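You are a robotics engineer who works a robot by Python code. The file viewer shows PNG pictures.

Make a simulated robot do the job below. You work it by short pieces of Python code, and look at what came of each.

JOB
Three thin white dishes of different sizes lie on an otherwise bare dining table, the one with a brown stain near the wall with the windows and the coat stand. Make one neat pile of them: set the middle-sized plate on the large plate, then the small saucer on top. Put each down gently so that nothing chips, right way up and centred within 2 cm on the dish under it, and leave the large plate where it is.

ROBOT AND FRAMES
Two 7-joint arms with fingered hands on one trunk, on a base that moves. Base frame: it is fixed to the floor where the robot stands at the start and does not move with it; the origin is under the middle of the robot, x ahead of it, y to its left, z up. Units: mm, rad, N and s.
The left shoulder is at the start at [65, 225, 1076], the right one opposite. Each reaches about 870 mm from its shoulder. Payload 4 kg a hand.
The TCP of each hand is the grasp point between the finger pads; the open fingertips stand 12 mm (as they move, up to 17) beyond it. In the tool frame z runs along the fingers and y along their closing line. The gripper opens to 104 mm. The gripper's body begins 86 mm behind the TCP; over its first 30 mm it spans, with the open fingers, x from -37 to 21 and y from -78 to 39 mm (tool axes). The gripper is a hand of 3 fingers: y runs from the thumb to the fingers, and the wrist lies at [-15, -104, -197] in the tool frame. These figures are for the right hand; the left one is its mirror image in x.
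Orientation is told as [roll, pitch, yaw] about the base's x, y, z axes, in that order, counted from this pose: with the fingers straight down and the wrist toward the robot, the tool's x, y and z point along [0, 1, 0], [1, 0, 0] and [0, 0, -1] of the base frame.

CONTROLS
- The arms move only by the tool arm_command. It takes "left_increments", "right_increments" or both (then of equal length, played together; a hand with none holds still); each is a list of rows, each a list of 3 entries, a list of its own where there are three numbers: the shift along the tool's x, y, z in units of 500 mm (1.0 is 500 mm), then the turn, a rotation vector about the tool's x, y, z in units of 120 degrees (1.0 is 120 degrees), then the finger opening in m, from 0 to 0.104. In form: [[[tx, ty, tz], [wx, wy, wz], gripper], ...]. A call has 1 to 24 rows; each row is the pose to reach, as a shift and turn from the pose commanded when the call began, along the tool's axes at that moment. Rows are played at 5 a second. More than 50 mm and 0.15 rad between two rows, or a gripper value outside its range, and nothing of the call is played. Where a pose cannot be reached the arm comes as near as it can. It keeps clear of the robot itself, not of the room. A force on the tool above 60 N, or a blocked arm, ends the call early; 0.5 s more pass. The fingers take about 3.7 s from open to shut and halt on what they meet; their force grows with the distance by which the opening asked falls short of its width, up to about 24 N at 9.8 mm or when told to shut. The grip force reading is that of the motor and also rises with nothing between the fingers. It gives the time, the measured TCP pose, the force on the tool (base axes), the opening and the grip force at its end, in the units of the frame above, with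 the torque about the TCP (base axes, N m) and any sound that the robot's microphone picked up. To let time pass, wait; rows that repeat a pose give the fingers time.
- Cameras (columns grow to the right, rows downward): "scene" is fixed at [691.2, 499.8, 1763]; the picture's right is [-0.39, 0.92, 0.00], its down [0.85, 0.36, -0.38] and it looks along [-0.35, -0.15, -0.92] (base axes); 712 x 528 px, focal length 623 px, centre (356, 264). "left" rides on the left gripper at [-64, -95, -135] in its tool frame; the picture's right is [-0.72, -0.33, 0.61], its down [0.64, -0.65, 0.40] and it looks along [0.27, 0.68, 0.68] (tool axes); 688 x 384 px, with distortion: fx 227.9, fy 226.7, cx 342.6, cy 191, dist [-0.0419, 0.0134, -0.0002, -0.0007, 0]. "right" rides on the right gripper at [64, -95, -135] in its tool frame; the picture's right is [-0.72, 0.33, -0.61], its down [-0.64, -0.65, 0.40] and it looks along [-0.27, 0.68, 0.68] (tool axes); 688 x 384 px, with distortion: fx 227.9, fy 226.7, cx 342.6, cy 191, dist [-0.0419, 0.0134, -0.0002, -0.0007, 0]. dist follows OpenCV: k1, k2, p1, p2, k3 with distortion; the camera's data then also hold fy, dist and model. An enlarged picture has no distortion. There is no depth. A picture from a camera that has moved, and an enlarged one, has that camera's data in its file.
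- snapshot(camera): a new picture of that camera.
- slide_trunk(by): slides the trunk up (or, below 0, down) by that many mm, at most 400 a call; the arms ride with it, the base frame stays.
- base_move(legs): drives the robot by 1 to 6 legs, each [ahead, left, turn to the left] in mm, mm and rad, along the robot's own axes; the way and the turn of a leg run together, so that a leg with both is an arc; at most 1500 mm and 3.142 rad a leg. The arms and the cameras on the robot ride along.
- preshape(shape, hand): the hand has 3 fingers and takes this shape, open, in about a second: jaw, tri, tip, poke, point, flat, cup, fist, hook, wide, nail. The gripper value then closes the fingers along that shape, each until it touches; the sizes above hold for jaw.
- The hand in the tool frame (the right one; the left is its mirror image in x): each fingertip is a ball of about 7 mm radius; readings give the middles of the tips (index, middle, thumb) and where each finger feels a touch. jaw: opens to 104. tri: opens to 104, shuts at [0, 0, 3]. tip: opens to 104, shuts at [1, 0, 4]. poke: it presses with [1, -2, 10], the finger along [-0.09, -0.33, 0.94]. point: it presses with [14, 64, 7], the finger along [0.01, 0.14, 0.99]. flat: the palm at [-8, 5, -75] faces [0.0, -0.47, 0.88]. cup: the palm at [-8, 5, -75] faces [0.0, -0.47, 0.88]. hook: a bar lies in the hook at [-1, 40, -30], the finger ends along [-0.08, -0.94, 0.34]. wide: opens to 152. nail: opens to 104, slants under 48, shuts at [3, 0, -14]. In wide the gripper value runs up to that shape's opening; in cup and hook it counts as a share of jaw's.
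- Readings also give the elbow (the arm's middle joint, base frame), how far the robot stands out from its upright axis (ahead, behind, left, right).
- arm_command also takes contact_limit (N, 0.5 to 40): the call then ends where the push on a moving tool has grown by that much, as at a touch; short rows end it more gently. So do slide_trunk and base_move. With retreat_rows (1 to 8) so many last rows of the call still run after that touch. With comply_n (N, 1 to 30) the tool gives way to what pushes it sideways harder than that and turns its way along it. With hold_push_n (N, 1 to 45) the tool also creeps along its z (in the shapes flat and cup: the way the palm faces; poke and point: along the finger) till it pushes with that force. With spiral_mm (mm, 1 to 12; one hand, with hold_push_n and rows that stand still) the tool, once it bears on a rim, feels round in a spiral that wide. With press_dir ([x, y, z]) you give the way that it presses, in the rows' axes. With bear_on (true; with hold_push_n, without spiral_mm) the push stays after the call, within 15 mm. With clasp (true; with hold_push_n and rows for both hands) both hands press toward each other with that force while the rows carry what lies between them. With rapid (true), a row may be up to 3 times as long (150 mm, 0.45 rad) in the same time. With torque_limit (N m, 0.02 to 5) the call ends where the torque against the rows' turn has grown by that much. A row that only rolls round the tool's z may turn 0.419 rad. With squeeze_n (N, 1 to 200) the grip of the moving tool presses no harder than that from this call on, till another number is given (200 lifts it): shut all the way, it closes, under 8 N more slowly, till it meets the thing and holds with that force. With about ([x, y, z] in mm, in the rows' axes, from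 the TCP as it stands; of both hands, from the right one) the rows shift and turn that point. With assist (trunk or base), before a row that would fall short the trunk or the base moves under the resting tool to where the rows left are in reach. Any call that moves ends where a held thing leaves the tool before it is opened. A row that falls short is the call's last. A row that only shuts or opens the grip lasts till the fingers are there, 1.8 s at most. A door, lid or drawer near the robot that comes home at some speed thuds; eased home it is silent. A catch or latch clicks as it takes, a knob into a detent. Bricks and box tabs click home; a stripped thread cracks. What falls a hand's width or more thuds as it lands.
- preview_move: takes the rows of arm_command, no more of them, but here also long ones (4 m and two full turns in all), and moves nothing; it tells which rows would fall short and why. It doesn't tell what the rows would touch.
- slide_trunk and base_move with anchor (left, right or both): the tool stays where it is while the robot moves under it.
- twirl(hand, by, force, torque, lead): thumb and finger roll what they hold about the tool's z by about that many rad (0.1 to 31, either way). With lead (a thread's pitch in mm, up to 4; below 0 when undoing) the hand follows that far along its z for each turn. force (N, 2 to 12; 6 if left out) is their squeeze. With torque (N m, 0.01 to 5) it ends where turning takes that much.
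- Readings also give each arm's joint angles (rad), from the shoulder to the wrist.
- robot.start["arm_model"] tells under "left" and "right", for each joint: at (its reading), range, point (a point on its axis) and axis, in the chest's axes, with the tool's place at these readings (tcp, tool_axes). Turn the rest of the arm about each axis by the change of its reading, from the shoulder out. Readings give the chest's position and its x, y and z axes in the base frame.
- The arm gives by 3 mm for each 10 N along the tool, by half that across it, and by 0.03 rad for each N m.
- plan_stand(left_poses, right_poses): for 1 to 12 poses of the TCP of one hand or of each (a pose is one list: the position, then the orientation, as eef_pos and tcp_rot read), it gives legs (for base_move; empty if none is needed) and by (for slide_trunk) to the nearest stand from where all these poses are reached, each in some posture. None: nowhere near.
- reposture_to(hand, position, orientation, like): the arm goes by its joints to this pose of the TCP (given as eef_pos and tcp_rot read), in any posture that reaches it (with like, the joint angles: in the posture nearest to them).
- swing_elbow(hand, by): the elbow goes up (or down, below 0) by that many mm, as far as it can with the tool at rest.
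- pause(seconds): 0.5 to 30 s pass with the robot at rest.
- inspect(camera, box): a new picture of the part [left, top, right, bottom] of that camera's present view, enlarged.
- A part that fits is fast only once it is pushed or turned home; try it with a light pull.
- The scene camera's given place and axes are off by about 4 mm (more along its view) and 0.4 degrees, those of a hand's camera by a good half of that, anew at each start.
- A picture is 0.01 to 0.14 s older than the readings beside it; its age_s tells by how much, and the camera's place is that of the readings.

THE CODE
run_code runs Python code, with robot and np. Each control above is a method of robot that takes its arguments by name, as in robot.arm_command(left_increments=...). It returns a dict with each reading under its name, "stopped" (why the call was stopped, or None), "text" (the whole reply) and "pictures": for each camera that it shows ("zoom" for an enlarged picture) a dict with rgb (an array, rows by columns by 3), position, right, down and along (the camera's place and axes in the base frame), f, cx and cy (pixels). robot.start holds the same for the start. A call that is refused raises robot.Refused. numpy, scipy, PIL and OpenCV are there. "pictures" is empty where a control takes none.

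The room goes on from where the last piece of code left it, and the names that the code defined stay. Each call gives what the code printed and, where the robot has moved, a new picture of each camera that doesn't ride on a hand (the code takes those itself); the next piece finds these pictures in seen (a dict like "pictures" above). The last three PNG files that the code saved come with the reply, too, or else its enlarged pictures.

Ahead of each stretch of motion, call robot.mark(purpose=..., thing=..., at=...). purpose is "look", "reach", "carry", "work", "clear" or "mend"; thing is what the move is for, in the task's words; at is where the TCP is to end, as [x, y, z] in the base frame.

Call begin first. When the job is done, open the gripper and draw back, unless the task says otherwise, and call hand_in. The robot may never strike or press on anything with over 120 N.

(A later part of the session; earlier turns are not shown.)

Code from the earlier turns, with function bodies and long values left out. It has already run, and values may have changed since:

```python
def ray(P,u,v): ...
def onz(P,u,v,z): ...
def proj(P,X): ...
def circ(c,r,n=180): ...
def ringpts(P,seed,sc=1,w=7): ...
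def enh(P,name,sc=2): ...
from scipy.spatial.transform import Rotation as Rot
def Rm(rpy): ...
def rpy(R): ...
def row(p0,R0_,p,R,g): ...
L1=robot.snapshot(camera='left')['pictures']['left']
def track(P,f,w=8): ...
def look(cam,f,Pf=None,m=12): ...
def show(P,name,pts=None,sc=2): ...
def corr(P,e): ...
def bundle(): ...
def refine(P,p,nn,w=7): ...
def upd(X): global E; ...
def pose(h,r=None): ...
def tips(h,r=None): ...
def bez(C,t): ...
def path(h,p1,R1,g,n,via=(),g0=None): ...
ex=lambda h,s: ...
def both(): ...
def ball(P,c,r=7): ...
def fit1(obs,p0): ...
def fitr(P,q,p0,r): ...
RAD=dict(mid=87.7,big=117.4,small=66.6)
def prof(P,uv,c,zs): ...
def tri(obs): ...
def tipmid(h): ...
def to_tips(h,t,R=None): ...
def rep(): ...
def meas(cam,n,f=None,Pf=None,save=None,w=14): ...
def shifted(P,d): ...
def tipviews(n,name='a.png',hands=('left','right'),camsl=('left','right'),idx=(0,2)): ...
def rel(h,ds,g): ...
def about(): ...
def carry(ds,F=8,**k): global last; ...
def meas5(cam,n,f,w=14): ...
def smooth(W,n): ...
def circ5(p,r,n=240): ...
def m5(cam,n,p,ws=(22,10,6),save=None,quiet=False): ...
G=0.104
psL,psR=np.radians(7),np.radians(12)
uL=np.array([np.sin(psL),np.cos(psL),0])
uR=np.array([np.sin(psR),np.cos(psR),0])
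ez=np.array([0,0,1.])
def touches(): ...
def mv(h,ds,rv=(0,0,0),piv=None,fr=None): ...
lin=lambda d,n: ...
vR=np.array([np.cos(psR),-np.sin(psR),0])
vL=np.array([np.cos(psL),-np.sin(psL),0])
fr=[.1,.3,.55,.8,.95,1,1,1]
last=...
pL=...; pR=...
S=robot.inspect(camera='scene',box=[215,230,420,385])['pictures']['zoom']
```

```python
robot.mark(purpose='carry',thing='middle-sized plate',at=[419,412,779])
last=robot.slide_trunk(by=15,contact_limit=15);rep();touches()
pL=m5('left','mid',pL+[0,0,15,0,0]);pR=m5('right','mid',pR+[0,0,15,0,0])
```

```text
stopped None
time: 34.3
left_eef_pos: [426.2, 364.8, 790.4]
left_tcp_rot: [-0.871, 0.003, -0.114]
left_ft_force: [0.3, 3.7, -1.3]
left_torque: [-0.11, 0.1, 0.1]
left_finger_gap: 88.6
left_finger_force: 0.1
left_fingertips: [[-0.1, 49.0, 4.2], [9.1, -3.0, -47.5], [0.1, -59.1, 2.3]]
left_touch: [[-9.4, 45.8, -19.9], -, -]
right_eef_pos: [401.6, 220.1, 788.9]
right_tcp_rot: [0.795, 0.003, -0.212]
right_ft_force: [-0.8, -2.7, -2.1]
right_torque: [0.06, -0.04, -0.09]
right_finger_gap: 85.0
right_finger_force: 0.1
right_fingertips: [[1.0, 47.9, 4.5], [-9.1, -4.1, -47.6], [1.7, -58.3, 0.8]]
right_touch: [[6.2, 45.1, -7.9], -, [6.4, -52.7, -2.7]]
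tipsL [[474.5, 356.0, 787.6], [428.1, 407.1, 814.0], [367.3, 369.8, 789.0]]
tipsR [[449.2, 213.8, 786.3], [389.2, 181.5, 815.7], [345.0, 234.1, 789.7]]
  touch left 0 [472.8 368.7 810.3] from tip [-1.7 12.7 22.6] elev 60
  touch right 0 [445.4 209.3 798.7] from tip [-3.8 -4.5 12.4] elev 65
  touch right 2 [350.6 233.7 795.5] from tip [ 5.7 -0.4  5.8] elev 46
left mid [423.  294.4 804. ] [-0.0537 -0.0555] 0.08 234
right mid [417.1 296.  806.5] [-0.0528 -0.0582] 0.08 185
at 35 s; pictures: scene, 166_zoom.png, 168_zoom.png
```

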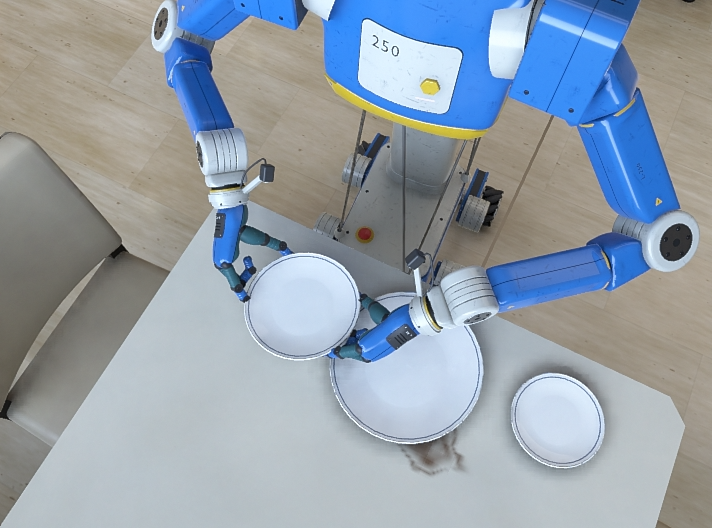

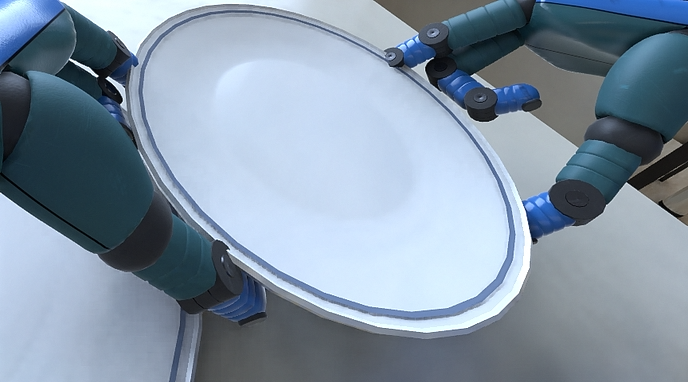

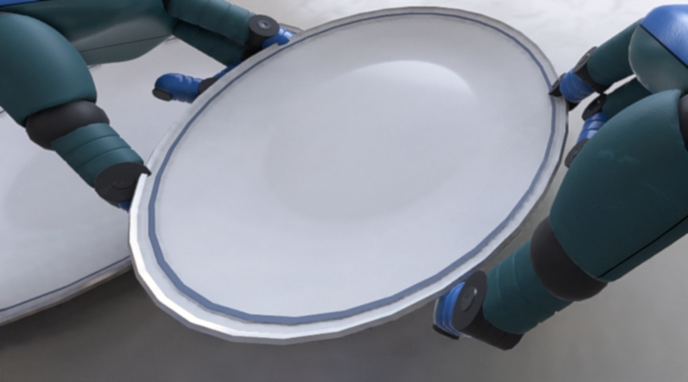

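```python
def centre(pL,pR): return (pL*.55+pR*.45)
c=centre(pL,pR);D=np.array([437.8,485.7])-c[:2];hd=last['robot x, y, heading'][2]
leg=np.array([np.cos(hd)*D[0]+np.sin(hd)*D[1],-np.sin(hd)*D[0]+np.cos(hd)*D[1]])
print(c,leg)
p0=pose('left')[0]
robot.mark(purpose='carry',thing='middle-sized plate',at=[419,412,779])
last=robot.base_move(legs=[[float(leg[0]*.5),float(leg[1]*.5),0]],contact_limit=15);rep();touches()
d=np.r_[pose('left')[0]-p0,0,0]
pL=m5('left','mid',pL+d);pR=m5('right','mid',pR+d)
```

```text
[ 4.20351220e+02  2.95126056e+02  8.05140898e+02 -5.32846653e-02
 -5.67206698e-02] [ 16.11434592 190.69141515]
stopped None
time: 39.2
left_eef_pos: [435.1, 461.5, 790.3]
left_tcp_rot: [-0.869, 0.002, -0.111]
left_ft_force: [0.7, 3.0, -1.0]
left_torque: [-0.07, 0.06, 0.12]
left_finger_gap: 89.0
left_finger_force: 0.0
left_fingertips: [[1.0, 48.1, 4.9], [9.1, -3.0, -47.5], [0.1, -59.1, 2.3]]
left_touch: [[-8.9, 45.4, -19.2], -, -]
right_eef_pos: [408.7, 315.5, 788.2]
right_tcp_rot: [0.796, 0.002, -0.206]
right_ft_force: [-0.9, -1.9, -1.7]
right_torque: [0.04, -0.06, -0.09]
right_finger_gap: 84.8
right_finger_force: 0.1
right_fingertips: [[1.0, 47.9, 4.5], [-9.1, -4.1, -47.6], [1.7, -58.3, 0.8]]
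right_touch: [[5.4, 45.0, -8.5], -, [6.2, -53.1, -3.3]]
tipsL [[482.6, 453.1, 786.3], [436.8, 503.7, 814.0], [376.2, 466.4, 788.9]]
tipsR [[456.4, 309.5, 785.7], [396.5, 276.8, 815.0], [352.0, 329.1, 789.0]]
  touch left 0 [481.2 465.3 809.4] from tip [-1.3 12.2 23.1] elev 62
  touch right 0 [452.3 304.  797.9] from tip [-4.1 -5.5 12.2] elev 61
  touch right 2 [357.1 328.3 795. ] from tip [ 5.1 -0.9  6.1] elev 49
left mid [429.8 389.9 805.8] [-0.0525 -0.0534] 0.05 231
right mid [425.  391.5 808.1] [-0.0533 -0.0564] 0.08 203
at 40 s; pictures: scene, 172_zoom.png, 174_zoom.png
```

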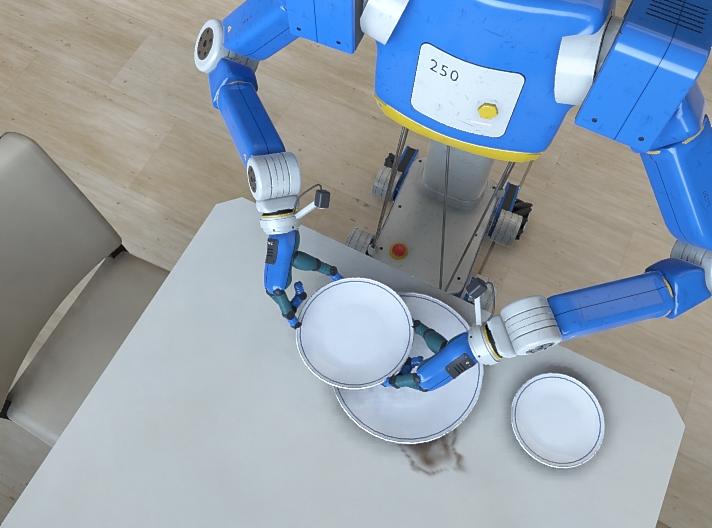

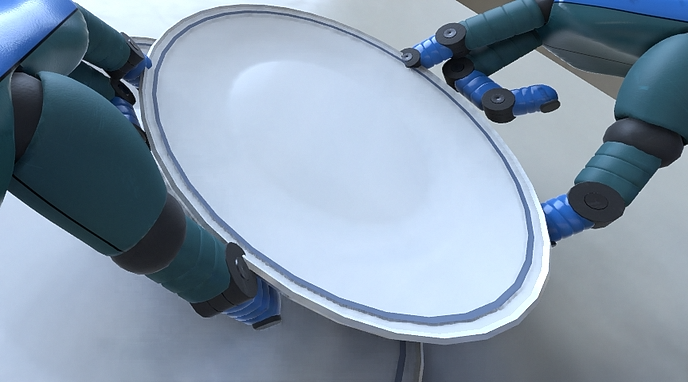

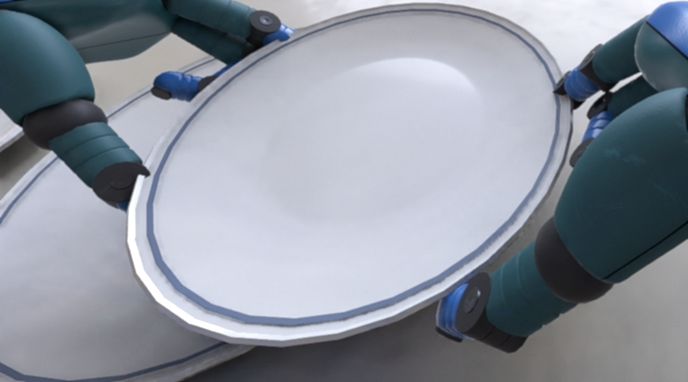

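```python
c=centre(pL,pR);D=np.array([437.8,485.7])-c[:2];hd=last['robot x, y, heading'][2]
leg=np.array([np.cos(hd)*D[0]+np.sin(hd)*D[1],-np.sin(hd)*D[0]+np.cos(hd)*D[1]])
p0=pose('left')[0]
robot.mark(purpose='carry',thing='middle-sized plate',at=[419,411,779])
last=robot.base_move(legs=[[float(leg[0]),float(leg[1]),0]],contact_limit=15);rep();touches()
d=np.r_[pose('left')[0]-p0,0,0]
pL=m5('left','mid',pL+d);pR=m5('right','mid',pR+d)
sM=m5('scene','mid',[442,484,801,-.053,-.055],ws=(12,6));sB=m5('scene','big',[441.6,483.5,768.3,0,0],ws=(6,))
L4,R4=both()
S=robot.inspect(camera='scene',box=[290,270,520,460])['pictures']['zoom'];show(S,'a.png')
```

```text
stopped None
time: 43.7
left_eef_pos: [445.5, 554.9, 790.4]
left_tcp_rot: [-0.869, 0.002, -0.113]
left_ft_force: [0.8, 2.1, -1.9]
left_torque: [-0.08, 0.11, 0.19]
left_finger_gap: 89.3
left_finger_force: 0.0
left_fingertips: [[-1.4, 48.6, 4.4], [9.1, -3.0, -47.5], [0.1, -59.1, 2.3]]
left_touch: [[-8.7, 45.1, -19.6], -, -]
right_eef_pos: [418.1, 409.6, 788.7]
right_tcp_rot: [0.796, 0.002, -0.208]
right_ft_force: [-1.1, -2.9, -1.9]
right_torque: [0.04, -0.03, -0.07]
right_finger_gap: 84.8
right_finger_force: 0.1
right_fingertips: [[0.8, 47.7, 4.0], [-9.1, -4.1, -47.6], [1.7, -58.3, 0.8]]
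right_touch: [[6.0, 44.6, -7.6], -, [6.4, -52.4, -3.3]]
tipsL [[493.3, 545.2, 788.5], [447.3, 597.1, 814.1], [386.6, 559.9, 789.0]]
tipsR [[465.5, 403.1, 786.4], [405.8, 370.9, 815.5], [361.4, 423.4, 789.5]]
  touch left 0 [491.4 559.1 809.6] from tip [-1.9 13.9 21.1] elev 56
  touch right 0 [461.5 399.2 798.2] from tip [-4.  -3.9 11.8] elev 65
  touch right 2 [367.3 422.5 795.7] from tip [ 5.9 -0.9  6.2] elev 46
left mid [440.4 483.2 805.2] [-0.0544 -0.0554] 0.05 234
right mid [434.8 484.3 807.4] [-0.056  -0.0599] 0.09 200
scene mid [441.7 482.3 800.5] [-0.054  -0.0547] 0.07 235
scene big [441.7 483.5 768.5] [-0.003   0.0035] 0.09 175
at 46 s; pictures: scene, l.png, r.png, a.png
```

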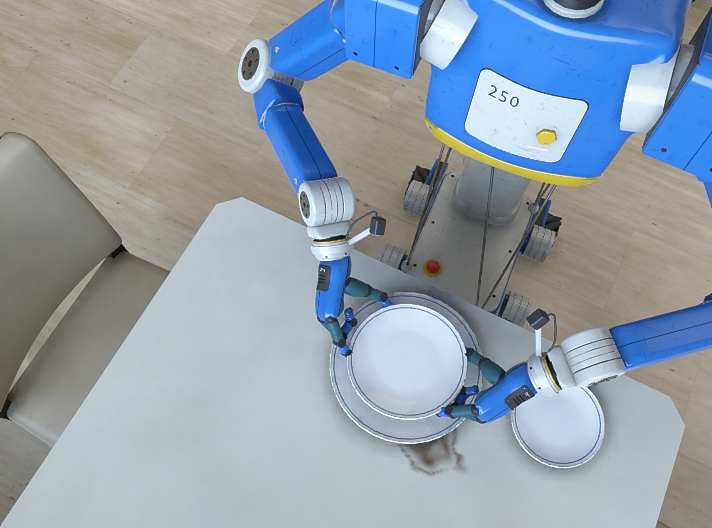

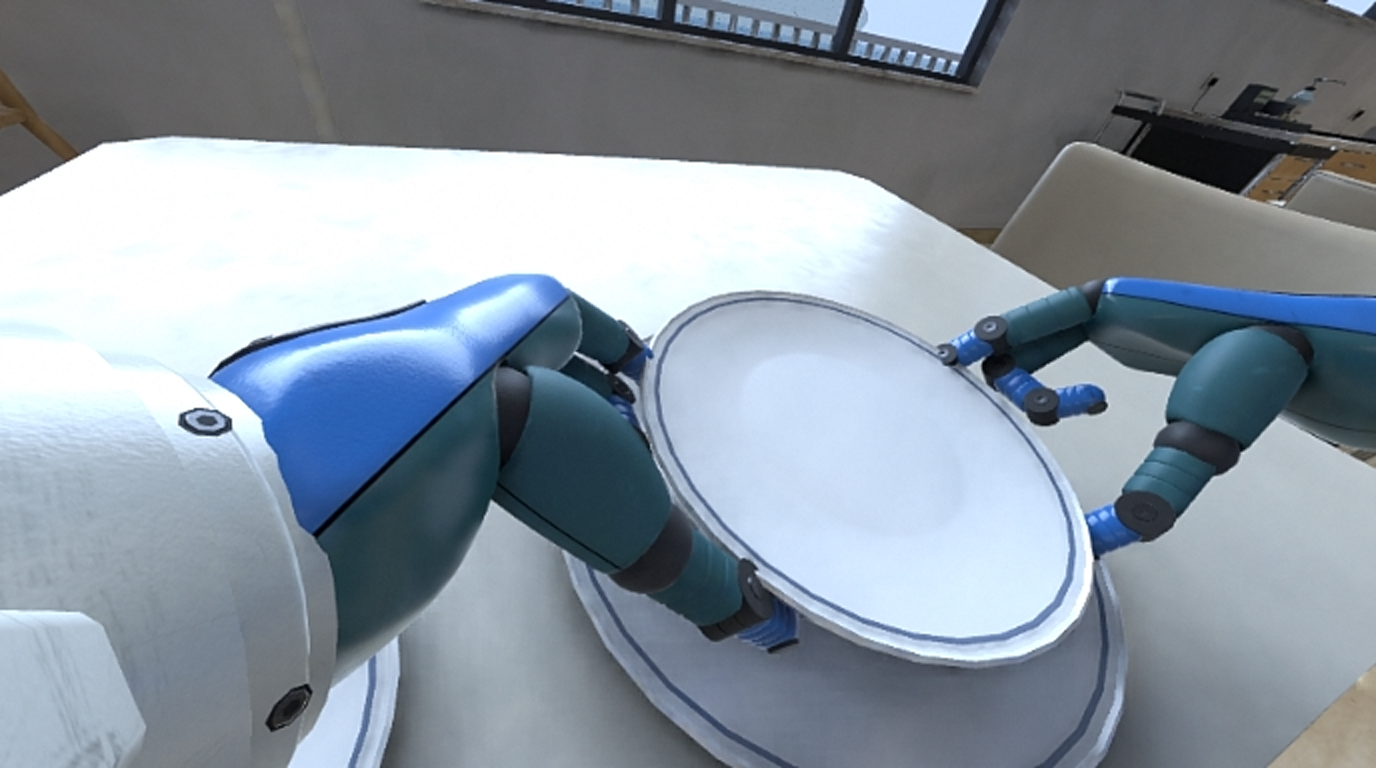

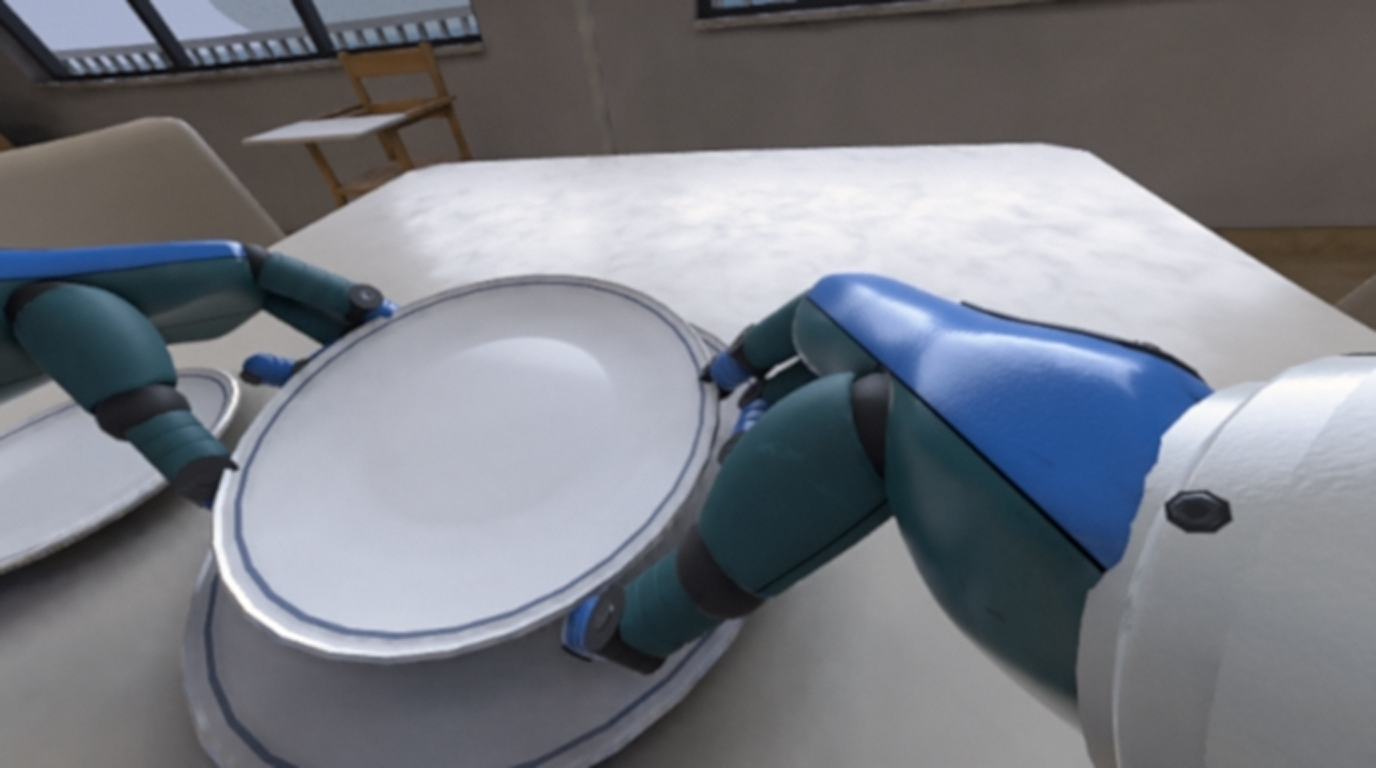

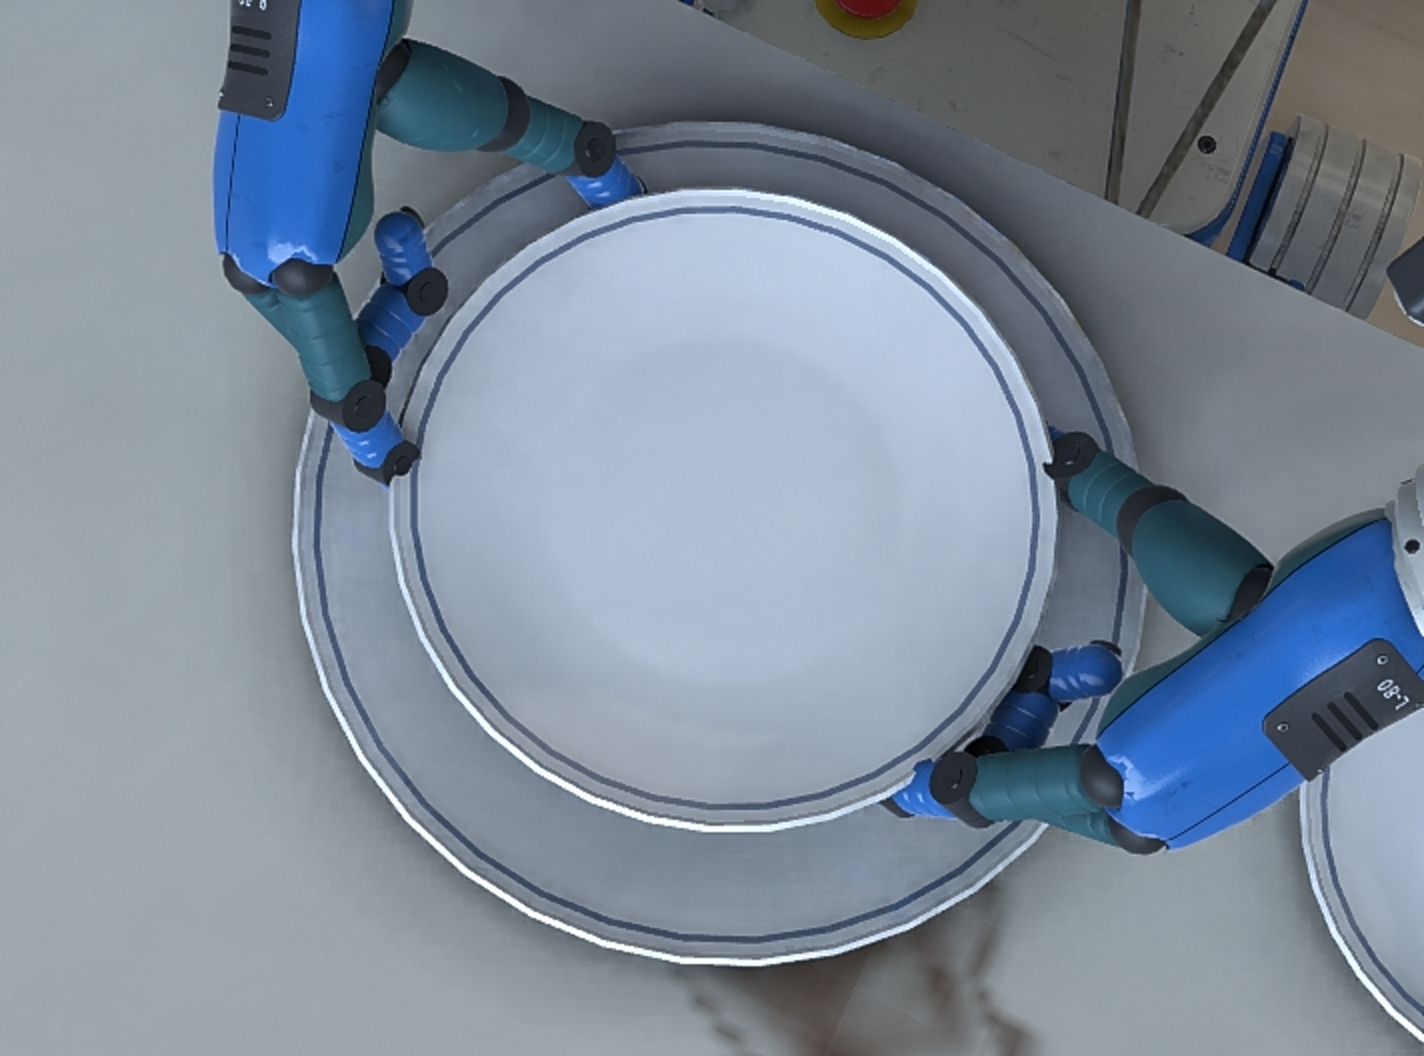

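```python
robot.mark(purpose='carry',thing='middle-sized plate',at=[418,410,776])
n=10;fr=(1-np.cos(np.pi*np.arange(1,n+1)/n))/2
last=robot.arm_command(left_increments=mv('left',[-11*ez*f for f in fr],vL*0.24,np.array([440,561,808.]),fr),
  right_increments=mv('right',[-12.3*ez*f for f in fr],vR*0.13,np.array([414.4,410.9,797]),fr),contact_limit=4)
rep();touches()
BC=np.array([437.9,484.9])
def status(n='mid',d=0):
    global pL,pR
    pL=m5('left',n,pL+d);pR=m5('right',n,pR+d);c=centre(pL,pR)
    for h in('left','right'):
        for i in(0,2):
            t=tips(h)[i];rb=np.hypot(*(t[:2]-BC));rm=np.hypot(*(t[:2]-c[:2]))
            surf=761.3+(rb-66.6)*.217 if n=='mid' else SURF(rb)
            e=(t[:2]-c[:2])/rm*(RAD[n]+6);zr=c[2]-1.8-c[3]*e[0]-c[4]*e[1]
            print(h,i,'r from dish',round(rm,1),'clear',round(t[2]-7.2-surf,1),'rim over tip',round(zr-t[2],1))
status(d=np.array([0,0,-12,0,0]))
L4,R4=both()
```

```text
stopped None
time: 48.4
left_eef_pos: [446.6, 560.5, 777.5]
left_tcp_rot: [-0.635, 0.004, -0.109]
left_ft_force: [0.2, 2.2, -0.8]
left_torque: [-0.05, 0.1, 0.09]
left_finger_gap: 89.0
left_finger_force: 0.0
left_fingertips: [[0.0, 47.9, 4.8], [9.1, -3.0, -47.5], [0.1, -59.1, 2.3]]
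left_touch: [[-8.8, 44.6, -18.6], -, -]
right_eef_pos: [419.7, 410.1, 776.5]
right_tcp_rot: [0.923, 0.0, -0.21]
right_ft_force: [-1.3, -2.7, -2.6]
right_torque: [0.04, -0.04, -0.03]
right_finger_gap: 85.0
right_finger_force: 0.1
right_fingertips: [[0.9, 49.7, 5.2], [-9.1, -4.1, -47.6], [1.5, -57.4, -0.1]]
right_touch: [[7.2, 44.7, -7.9], -, [6.9, -53.4, -2.8]]
tipsL [[493.9, 552.5, 773.4], [447.6, 596.1, 810.4], [387.7, 565.7, 775.8]]
tipsR [[469.3, 404.3, 774.1], [406.6, 368.5, 798.0], [363.7, 422.9, 777.8]]
  touch left 0 [491.4 559.6 797.5] from tip [-2.4  7.1 24.1] elev 73
  touch right 0 [463.  398.9 787. ] from tip [-6.3 -5.5 12.9] elev 57
  touch right 2 [367.9 423.1 783.7] from tip [4.1 0.2 5.9] elev 55
left mid [440.5 483.6 793.7] [-0.0417 -0.0711] 0.07 230
right mid [436.6 484.5 797.3] [-0.0437 -0.073 ] 0.1 186
left 0 r from dish 87.9 clear 0.4 rim over tip 27.9
left 2 r from dish 96.3 clear 1.1 rim over tip 21.3
right 0 r from dish 85.3 clear 1.3 rim over tip 14.6
right 2 r from dish 96.8 clear 2.7 rim over tip 8.4
at 49 s; pictures: scene, l.png, r.png
```

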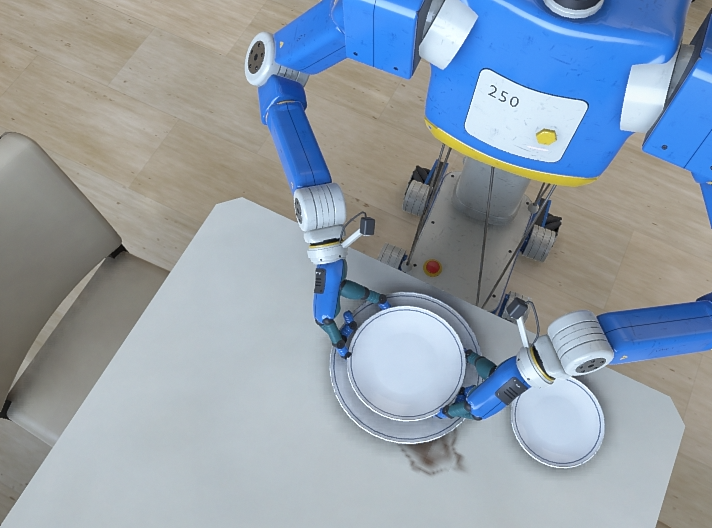

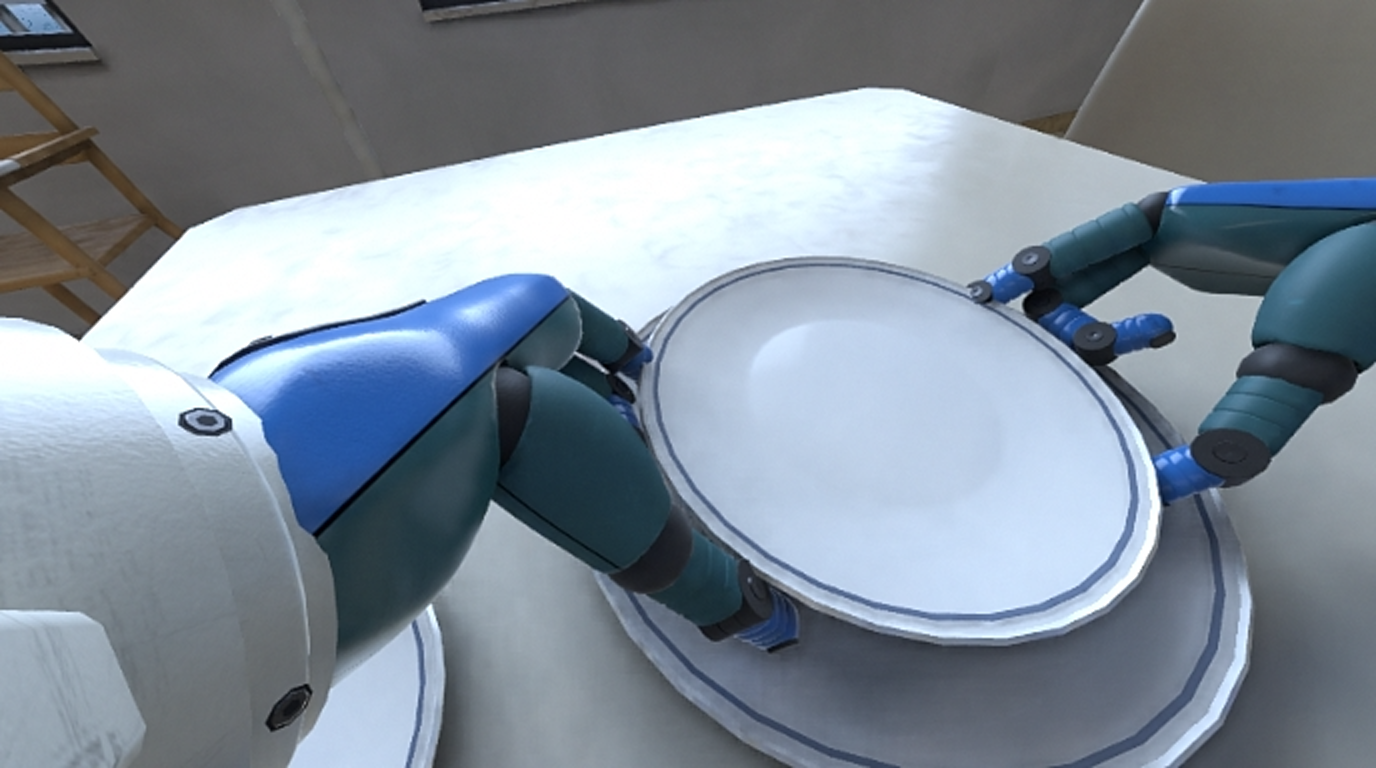

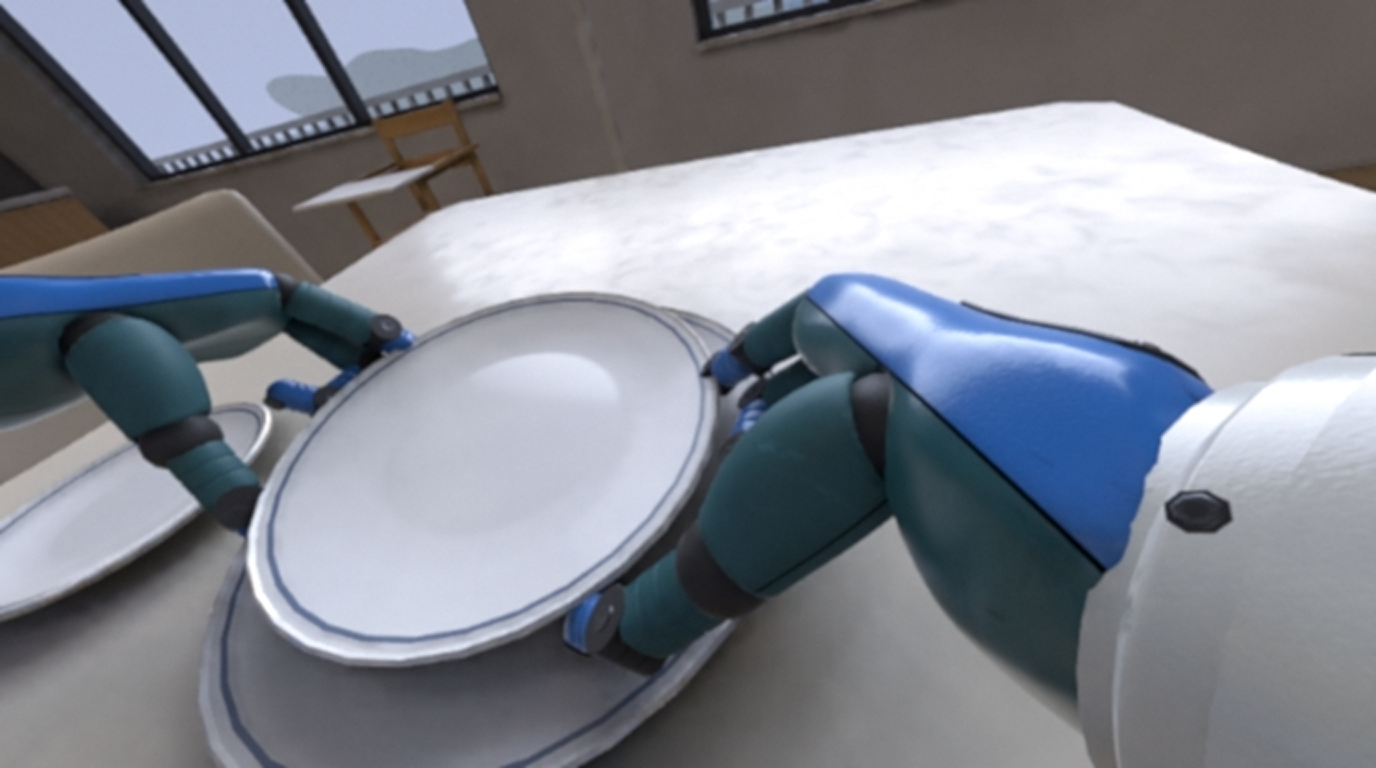

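```python
robot.mark(purpose='carry',thing='middle-sized plate',at=[449,566,779])
az=lambda a,s=0:np.array([np.cos(np.radians(a)),np.sin(np.radians(a)),s])
last=robot.arm_command(left_increments=mv('left',lin(6*az(65,.17),10)))
rep();touches();status(d=np.array([0,0,-3,0,0.03]))
```

```text
stopped None
time: 51.6
left_eef_pos: [449.2, 565.4, 780.1]
left_tcp_rot: [-0.635, 0.002, -0.11]
left_ft_force: [0.3, 1.8, -1.7]
left_torque: [0.01, 0.06, 0.04]
left_finger_gap: 89.6
left_finger_force: 0.1
left_fingertips: [[-1.1, 49.2, 5.8], [9.1, -3.0, -47.5], [0.1, -59.1, 2.3]]
left_touch: [[-9.1, 46.0, -11.9], -, -]
right_eef_pos: [420.0, 410.4, 776.6]
right_tcp_rot: [0.923, 0.0, -0.211]
right_ft_force: [0.0, -0.5, -1.4]
right_torque: [0.0, -0.02, -0.06]
right_finger_gap: 85.2
right_finger_force: 0.0
right_fingertips: [[0.0, 49.0, 4.9], [-9.1, -4.1, -47.6], [2.6, -56.0, 0.0]]
right_touch: [[6.0, 43.9, -7.4], -, [7.9, -52.2, -2.7]]
tipsL [[497.6, 555.7, 776.0], [450.2, 601.0, 812.9], [390.3, 570.6, 778.3]]
tipsR [[468.7, 404.0, 773.6], [406.9, 368.8, 798.1], [365.6, 423.7, 778.7]]
  touch left 0 [494.9 560.1 795. ] from tip [-2.7  4.4 19. ] elev 75
  touch right 0 [462.4 399.  785.8] from tip [-6.3 -5.  12.2] elev 57
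  touch right 2 [369.5 423.9 784.5] from tip [3.9 0.2 5.9] elev 56
left mid [441.4 485.  790.5] [-0.0328 -0.0357] 0.07 232
right mid [437.1 485.7 794.6] [-0.035  -0.0367] 0.08 173
left 0 r from dish 91.3 clear 1.8 rim over tip 19.2
left 2 r from dish 98.4 clear 3.0 rim over tip 13.6
right 0 r from dish 86.5 clear 0.8 rim over tip 14.8
right 2 r from dish 96.3 clear 4.1 rim over tip 7.3
at 52 s; pictures: scene, 199_zoom.png, 201_zoom.png
```

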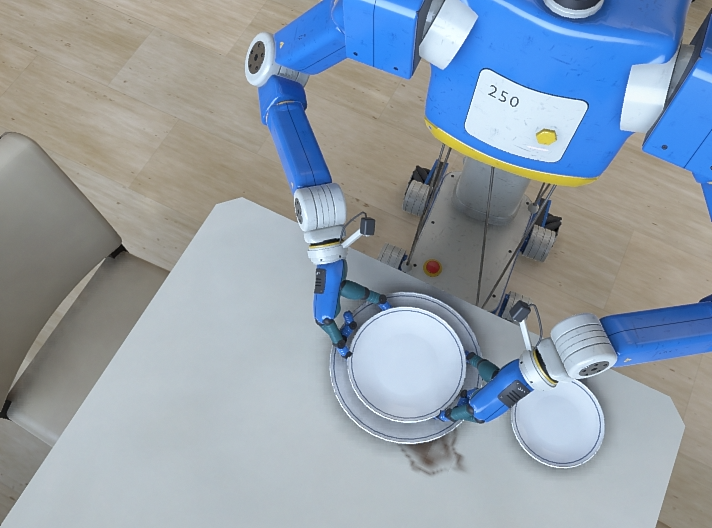

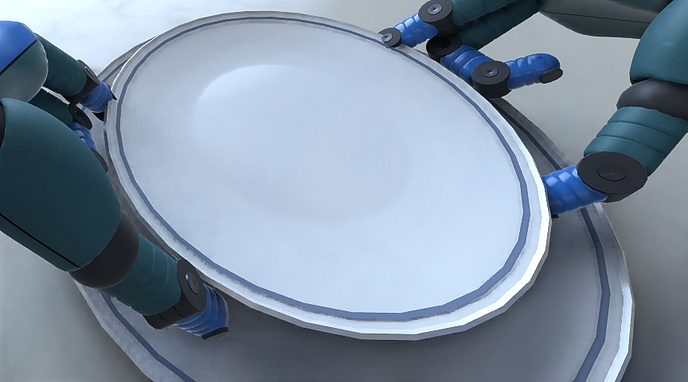

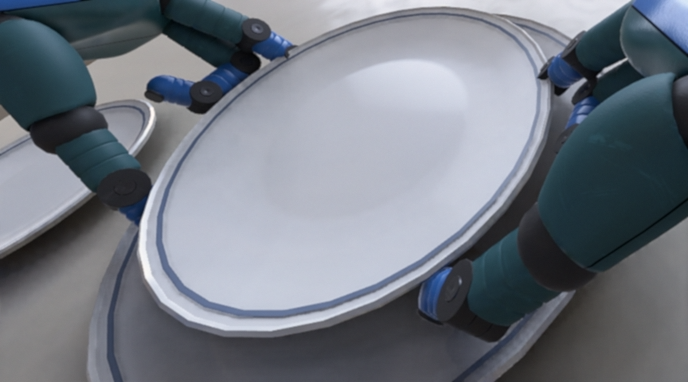

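```python
robot.mark(purpose='carry',thing='middle-sized plate',at=[452,571,780])
last=robot.arm_command(left_increments=mv('left',lin(6*az(58,.05),10)),
  right_increments=mv('right',lin(-2.3*ez,10),-0.055*ez-0.034*uR,tips('right')[2]))
rep();touches();status(d=np.array([0,0,-5,0.03,0.01]))
```

```text
stopped None
time: 54.6
left_eef_pos: [452.8, 570.3, 780.8]
left_tcp_rot: [-0.636, 0.001, -0.109]
left_ft_force: [0.3, 0.9, -0.2]
left_torque: [0.01, -0.03, 0.04]
left_finger_gap: 90.7
left_finger_force: 0.0
left_fingertips: [[0.0, 49.7, 3.8], [9.1, -3.0, -47.5], [0.1, -59.1, 2.3]]
left_touch: [[-5.0, 48.0, 7.4], -, -]
right_eef_pos: [419.3, 407.9, 775.5]
right_tcp_rot: [0.924, -0.03, -0.265]
right_ft_force: [-0.3, -0.6, -0.3]
right_torque: [0.01, 0.05, -0.02]
right_finger_gap: 86.5
right_finger_force: 0.1
right_fingertips: [[-0.7, 50.5, 5.1], [-9.1, -4.1, -47.6], [3.4, -55.3, 1.1]]
right_touch: [[7.1, 45.8, -5.1], -, [8.6, -52.0, -1.9]]
tipsL [[502.0, 562.7, 777.7], [453.7, 605.9, 813.6], [393.9, 575.5, 778.9]]
tipsR [[469.1, 398.2, 773.4], [403.3, 367.2, 796.8], [366.7, 425.2, 775.9]]
  touch left 0 [499.6 556.7 777.8] from tip [-2.4 -5.9  0.1] elev 1
  touch right 0 [463.3 396.2 785.6] from tip [-5.8 -2.  12.2] elev 63
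  touch right 2 [369.9 425.1 781.9] from tip [ 3.2 -0.1  6.1] elev 62
left mid [444.9 482.1 779.8] [-0.0056  0.0778] 0.07 235
right mid [426.9 479.9 797.5] [0.0472 0.0396] 0.24 117
left 0 r from dish 104.4 clear 1.8 rim over tip 2.8
left 2 r from dish 103.6 clear 3.1 rim over tip 2.6
right 0 r from dish 89.0 clear -0.7 rim over tip 17.3
right 2 r from dish 89.7 clear 1.7 rim over tip 15.0
at 55 s; pictures: scene, 205_zoom.png, 207_zoom.png
```

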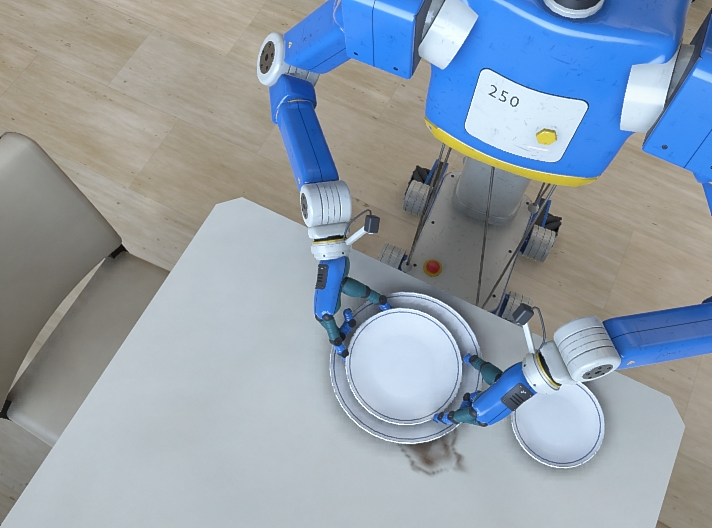

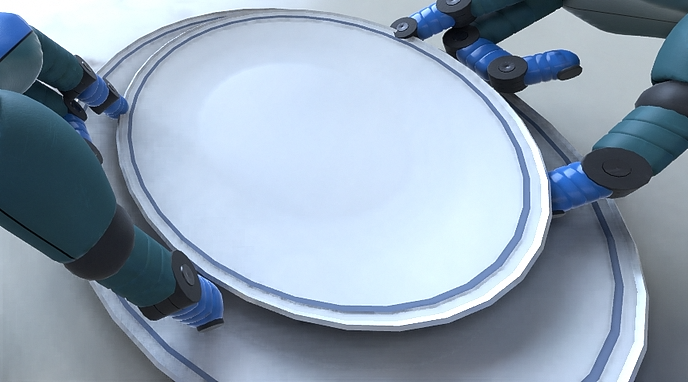

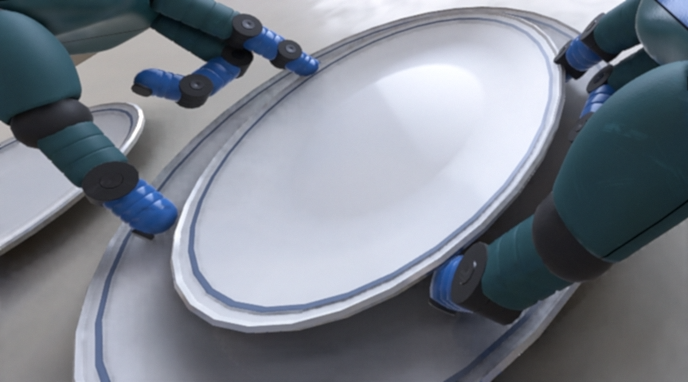

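```python
robot.mark(purpose='carry',thing='middle-sized plate',at=[415,393,779])
last=robot.arm_command(left_increments=mv('left',lin(3*az(70,.2),18)),
  right_increments=mv('right',lin(16*az(257,.17),18),-0.15*az(-15)))
rep();touches()
pL=np.array([444.5,481,777,0,0]);pR=np.array([440,482,780,0,0]);status()
sM=m5('scene','mid',[446,480,773,0,0],ws=(12,6));sB=m5('scene','big',[441.6,483.5,768.3,0,0],ws=(6,))
L4,R4=both()
```

```text
stopped None
time: 59.0
left_eef_pos: [453.2, 572.3, 780.8]
left_tcp_rot: [-0.634, 0.002, -0.112]
left_ft_force: [0.1, 0.0, -0.2]
left_torque: [-0.01, 0.0, 0.02]
left_finger_gap: 91.7
left_finger_force: 0.1
left_fingertips: [[-0.5, 59.2, 2.3], [9.1, -3.0, -47.5], [0.1, -59.1, 2.3]]
right_eef_pos: [414.5, 392.4, 781.3]
right_tcp_rot: [0.781, -0.037, -0.26]
right_ft_force: [0.5, 1.4, -0.1]
right_torque: [-0.01, 0.02, 0.01]
right_finger_gap: 93.9
right_finger_force: 0.1
right_fingertips: [[-0.3, 55.4, 3.2], [-9.1, -4.1, -47.6], [1.8, -59.3, 1.0]]
right_touch: [-, -, [-5.2, -66.4, 6.6]]
tipsL [[511.8, 563.9, 779.1], [454.2, 607.9, 813.7], [394.3, 577.6, 779.0]]
tipsR [[468.6, 380.1, 780.9], [399.3, 355.1, 808.5], [357.7, 409.6, 779.7]]
  touch right 2 [350.9 410.3 770.5] from tip [-6.8  0.7 -9.2] elev -53
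left mid [444.7 482.9 776.7] [-0.0029  0.0012] 0.08 239
right mid [438.5 484.3 780.2] [-0.004 -0.001] 0.11 233
left 0 r from dish 106.5 clear 1.6 rim over tip -2.4
left 2 r from dish 105.5 clear 2.7 rim over tip -2.7
right 0 r from dish 106.8 clear 3.1 rim over tip -4.3
right 2 r from dish 112.1 clear 1.7 rim over tip -3.4
scene mid [445.9 480.7 772.9] [-0.003   0.0046] 0.08 240
scene big [441.7 483.5 768.6] [-0.0035  0.0044] 0.1 182
at 60 s; pictures: scene, l.png, r.png
```

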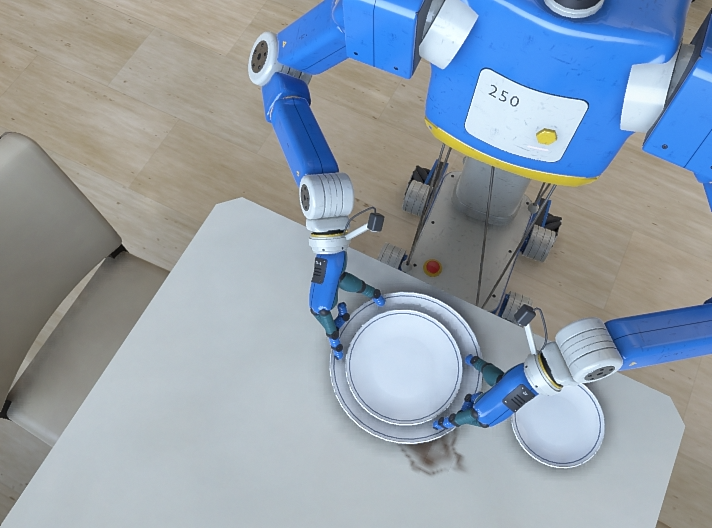

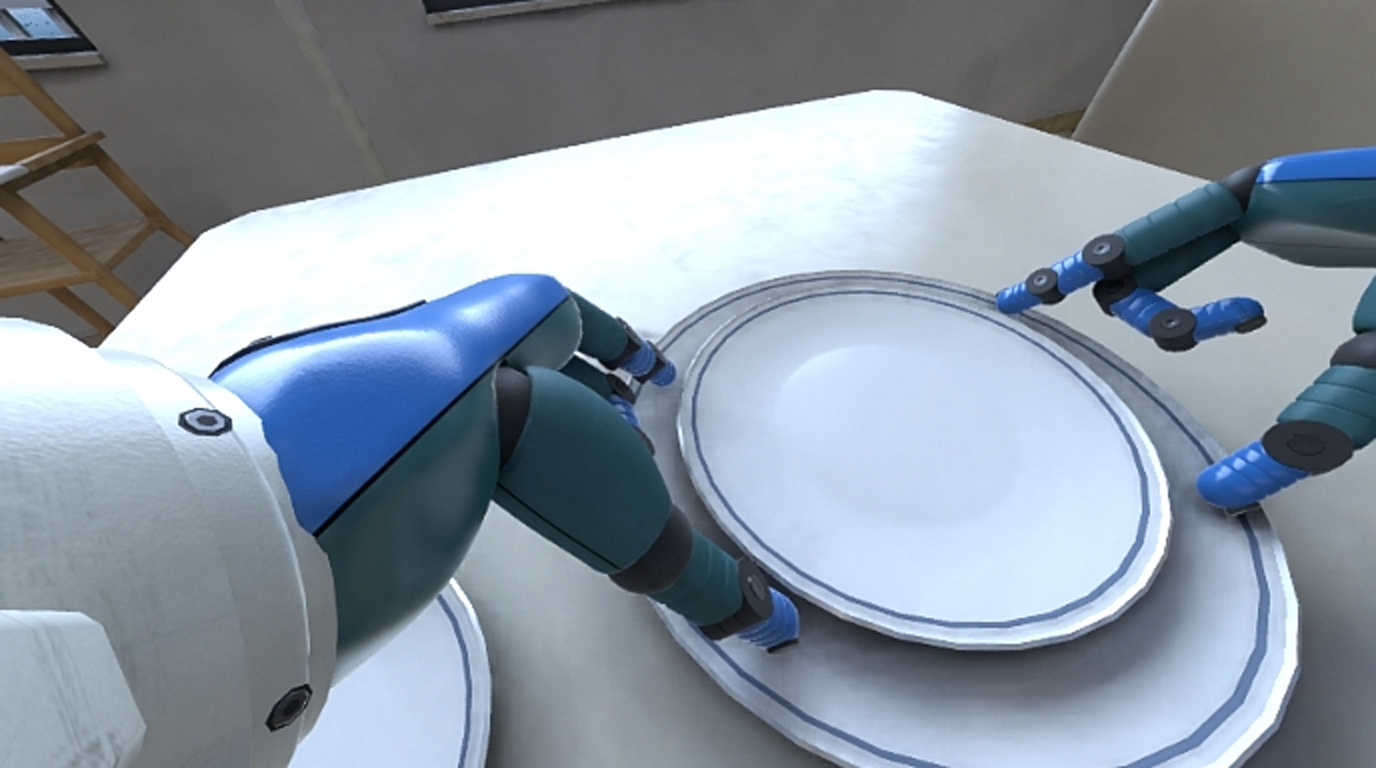

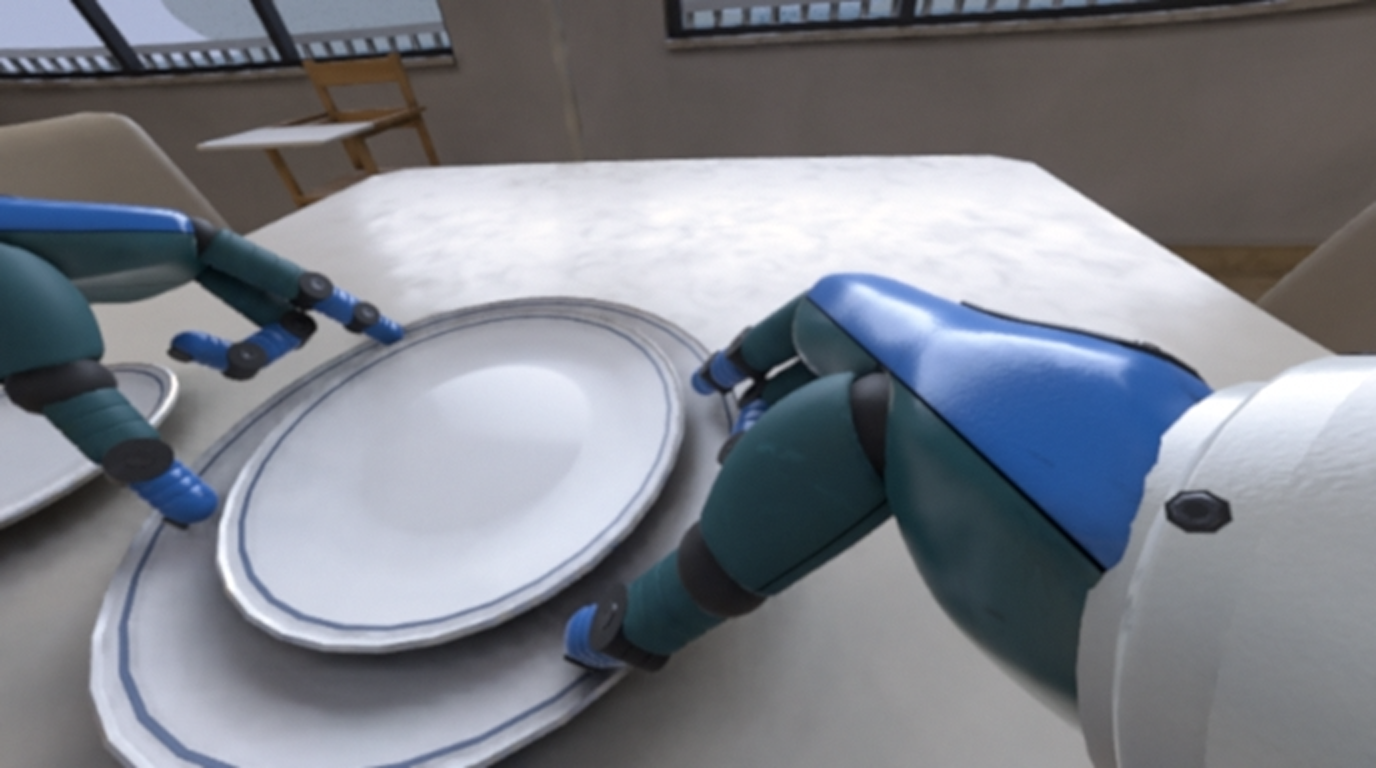

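```python
print('chair',onz(L1,440/2,640/2,460).round(),onz(L1,440/2,640/2,850).round())
sS=m5('scene','small',[430.1,734.3,762.7,0,0],ws=(6,))
G0=G;G=0.086
CS=np.array([427.5,736,0]);a2=0.84
RLh=Rm([-a2,0,0]);RRh=Rm([a2,0,0]);ey=np.array([0,1.,0]);ex_=np.array([1.,0,0])
tm=np.array([0,-0.6,3.2])
pl=CS+71*ey+767*ez-RLh@tm;pr=CS-71*ey+767*ez-RRh@tm
rl=path('left',pl,RLh,G,17,via=[pose('left')[0]+[0,10,50],pl+[0,10,65]],g0=G0)
rr=path('right',pr,RRh,G,17,via=[pose('right')[0]+[0,-4,55],pr+[0,-5,72]],g0=G0)
for rows in(rl,rr):
    for k,r_ in enumerate(rows): r_[2]=G0 if k<4 else G
pv=robot.preview_move(left_increments=rl,right_increments=rr);print(pv['text'])
if 'every row is in reach' in pv['text']:
    robot.mark(purpose='reach',thing='small saucer',at=pr.tolist())
    last=robot.arm_command(left_increments=rl,right_increments=rr);rep()
    for k in('left_joint angles','right_joint angles','left_elbow','right_elbow','chest position','robot x, y, heading'):print(k,last[k])
    pL=m5('left','small',[428.5,735.5,767,0,0]);pR=m5('right','small',[423.5,736.5,770,0,0])
    L4,R4=both()
```

```text
chair [ 788. 1896.  460.] [ 459. 1203.  850.]
scene small [429.8 734.8 761.2] [0.0039 0.0019] 0.07 132
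every row is in reach
left fingertips at the last pose, as now bent (base frame): [[487.0, 809.0, 769.0], [425.0, 851.0, 795.0], [369.0, 809.0, 768.0]]
right fingertips at the last pose, as now bent (base frame): [[485.0, 665.0, 764.0], [425.0, 622.0, 791.0], [375.0, 665.0, 766.0]]
stopped None
time: 66.2
left_eef_pos: [428.4, 810.5, 769.6]
left_tcp_rot: [-0.838, -0.002, -0.005]
left_ft_force: [-0.5, 0.4, 0.2]
left_torque: [-0.04, 0.0, -0.01]
left_finger_gap: 87.3
left_finger_force: 0.2
left_fingertips: [[-0.2, 50.2, 4.2], [8.9, -3.6, -47.6], [0.0, -51.6, 2.3]]
right_eef_pos: [428.1, 663.3, 767.7]
right_tcp_rot: [0.836, 0.003, -0.001]
right_ft_force: [1.0, -0.2, 3.9]
right_torque: [-0.03, 0.2, 0.01]
right_finger_gap: 89.2
right_finger_force: 0.1
right_fingertips: [[0.2, 45.0, 5.9], [-9.1, -4.1, -47.6], [1.5, -51.0, 3.5]]
right_touch: [-, -, [-3.1, -55.9, 10.0]]
tipsL [[478.6, 807.0, 767.0], [425.0, 851.9, 794.8], [376.8, 809.0, 768.0]]
tipsR [[473.1, 667.8, 763.8], [424.0, 621.9, 792.9], [377.1, 667.0, 766.6]]
left_joint angles [-0.188, 1.216, -0.175, 1.894, 1.927, -0.548, 0.082]
right_joint angles [0.34, 0.234, -0.84, 1.937, 0.155, -0.976, 1.389]
left_elbow [23.5, 1038.5, 974.2]
right_elbow [157.8, 245.1, 798.2]
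chest position [-38.1, 517.6, 1089.9]
robot x, y, heading [-41.0, 516.7, -0.002]
left small not found
right small not found
at 66 s; pictures: scene, l.png, r.png
```

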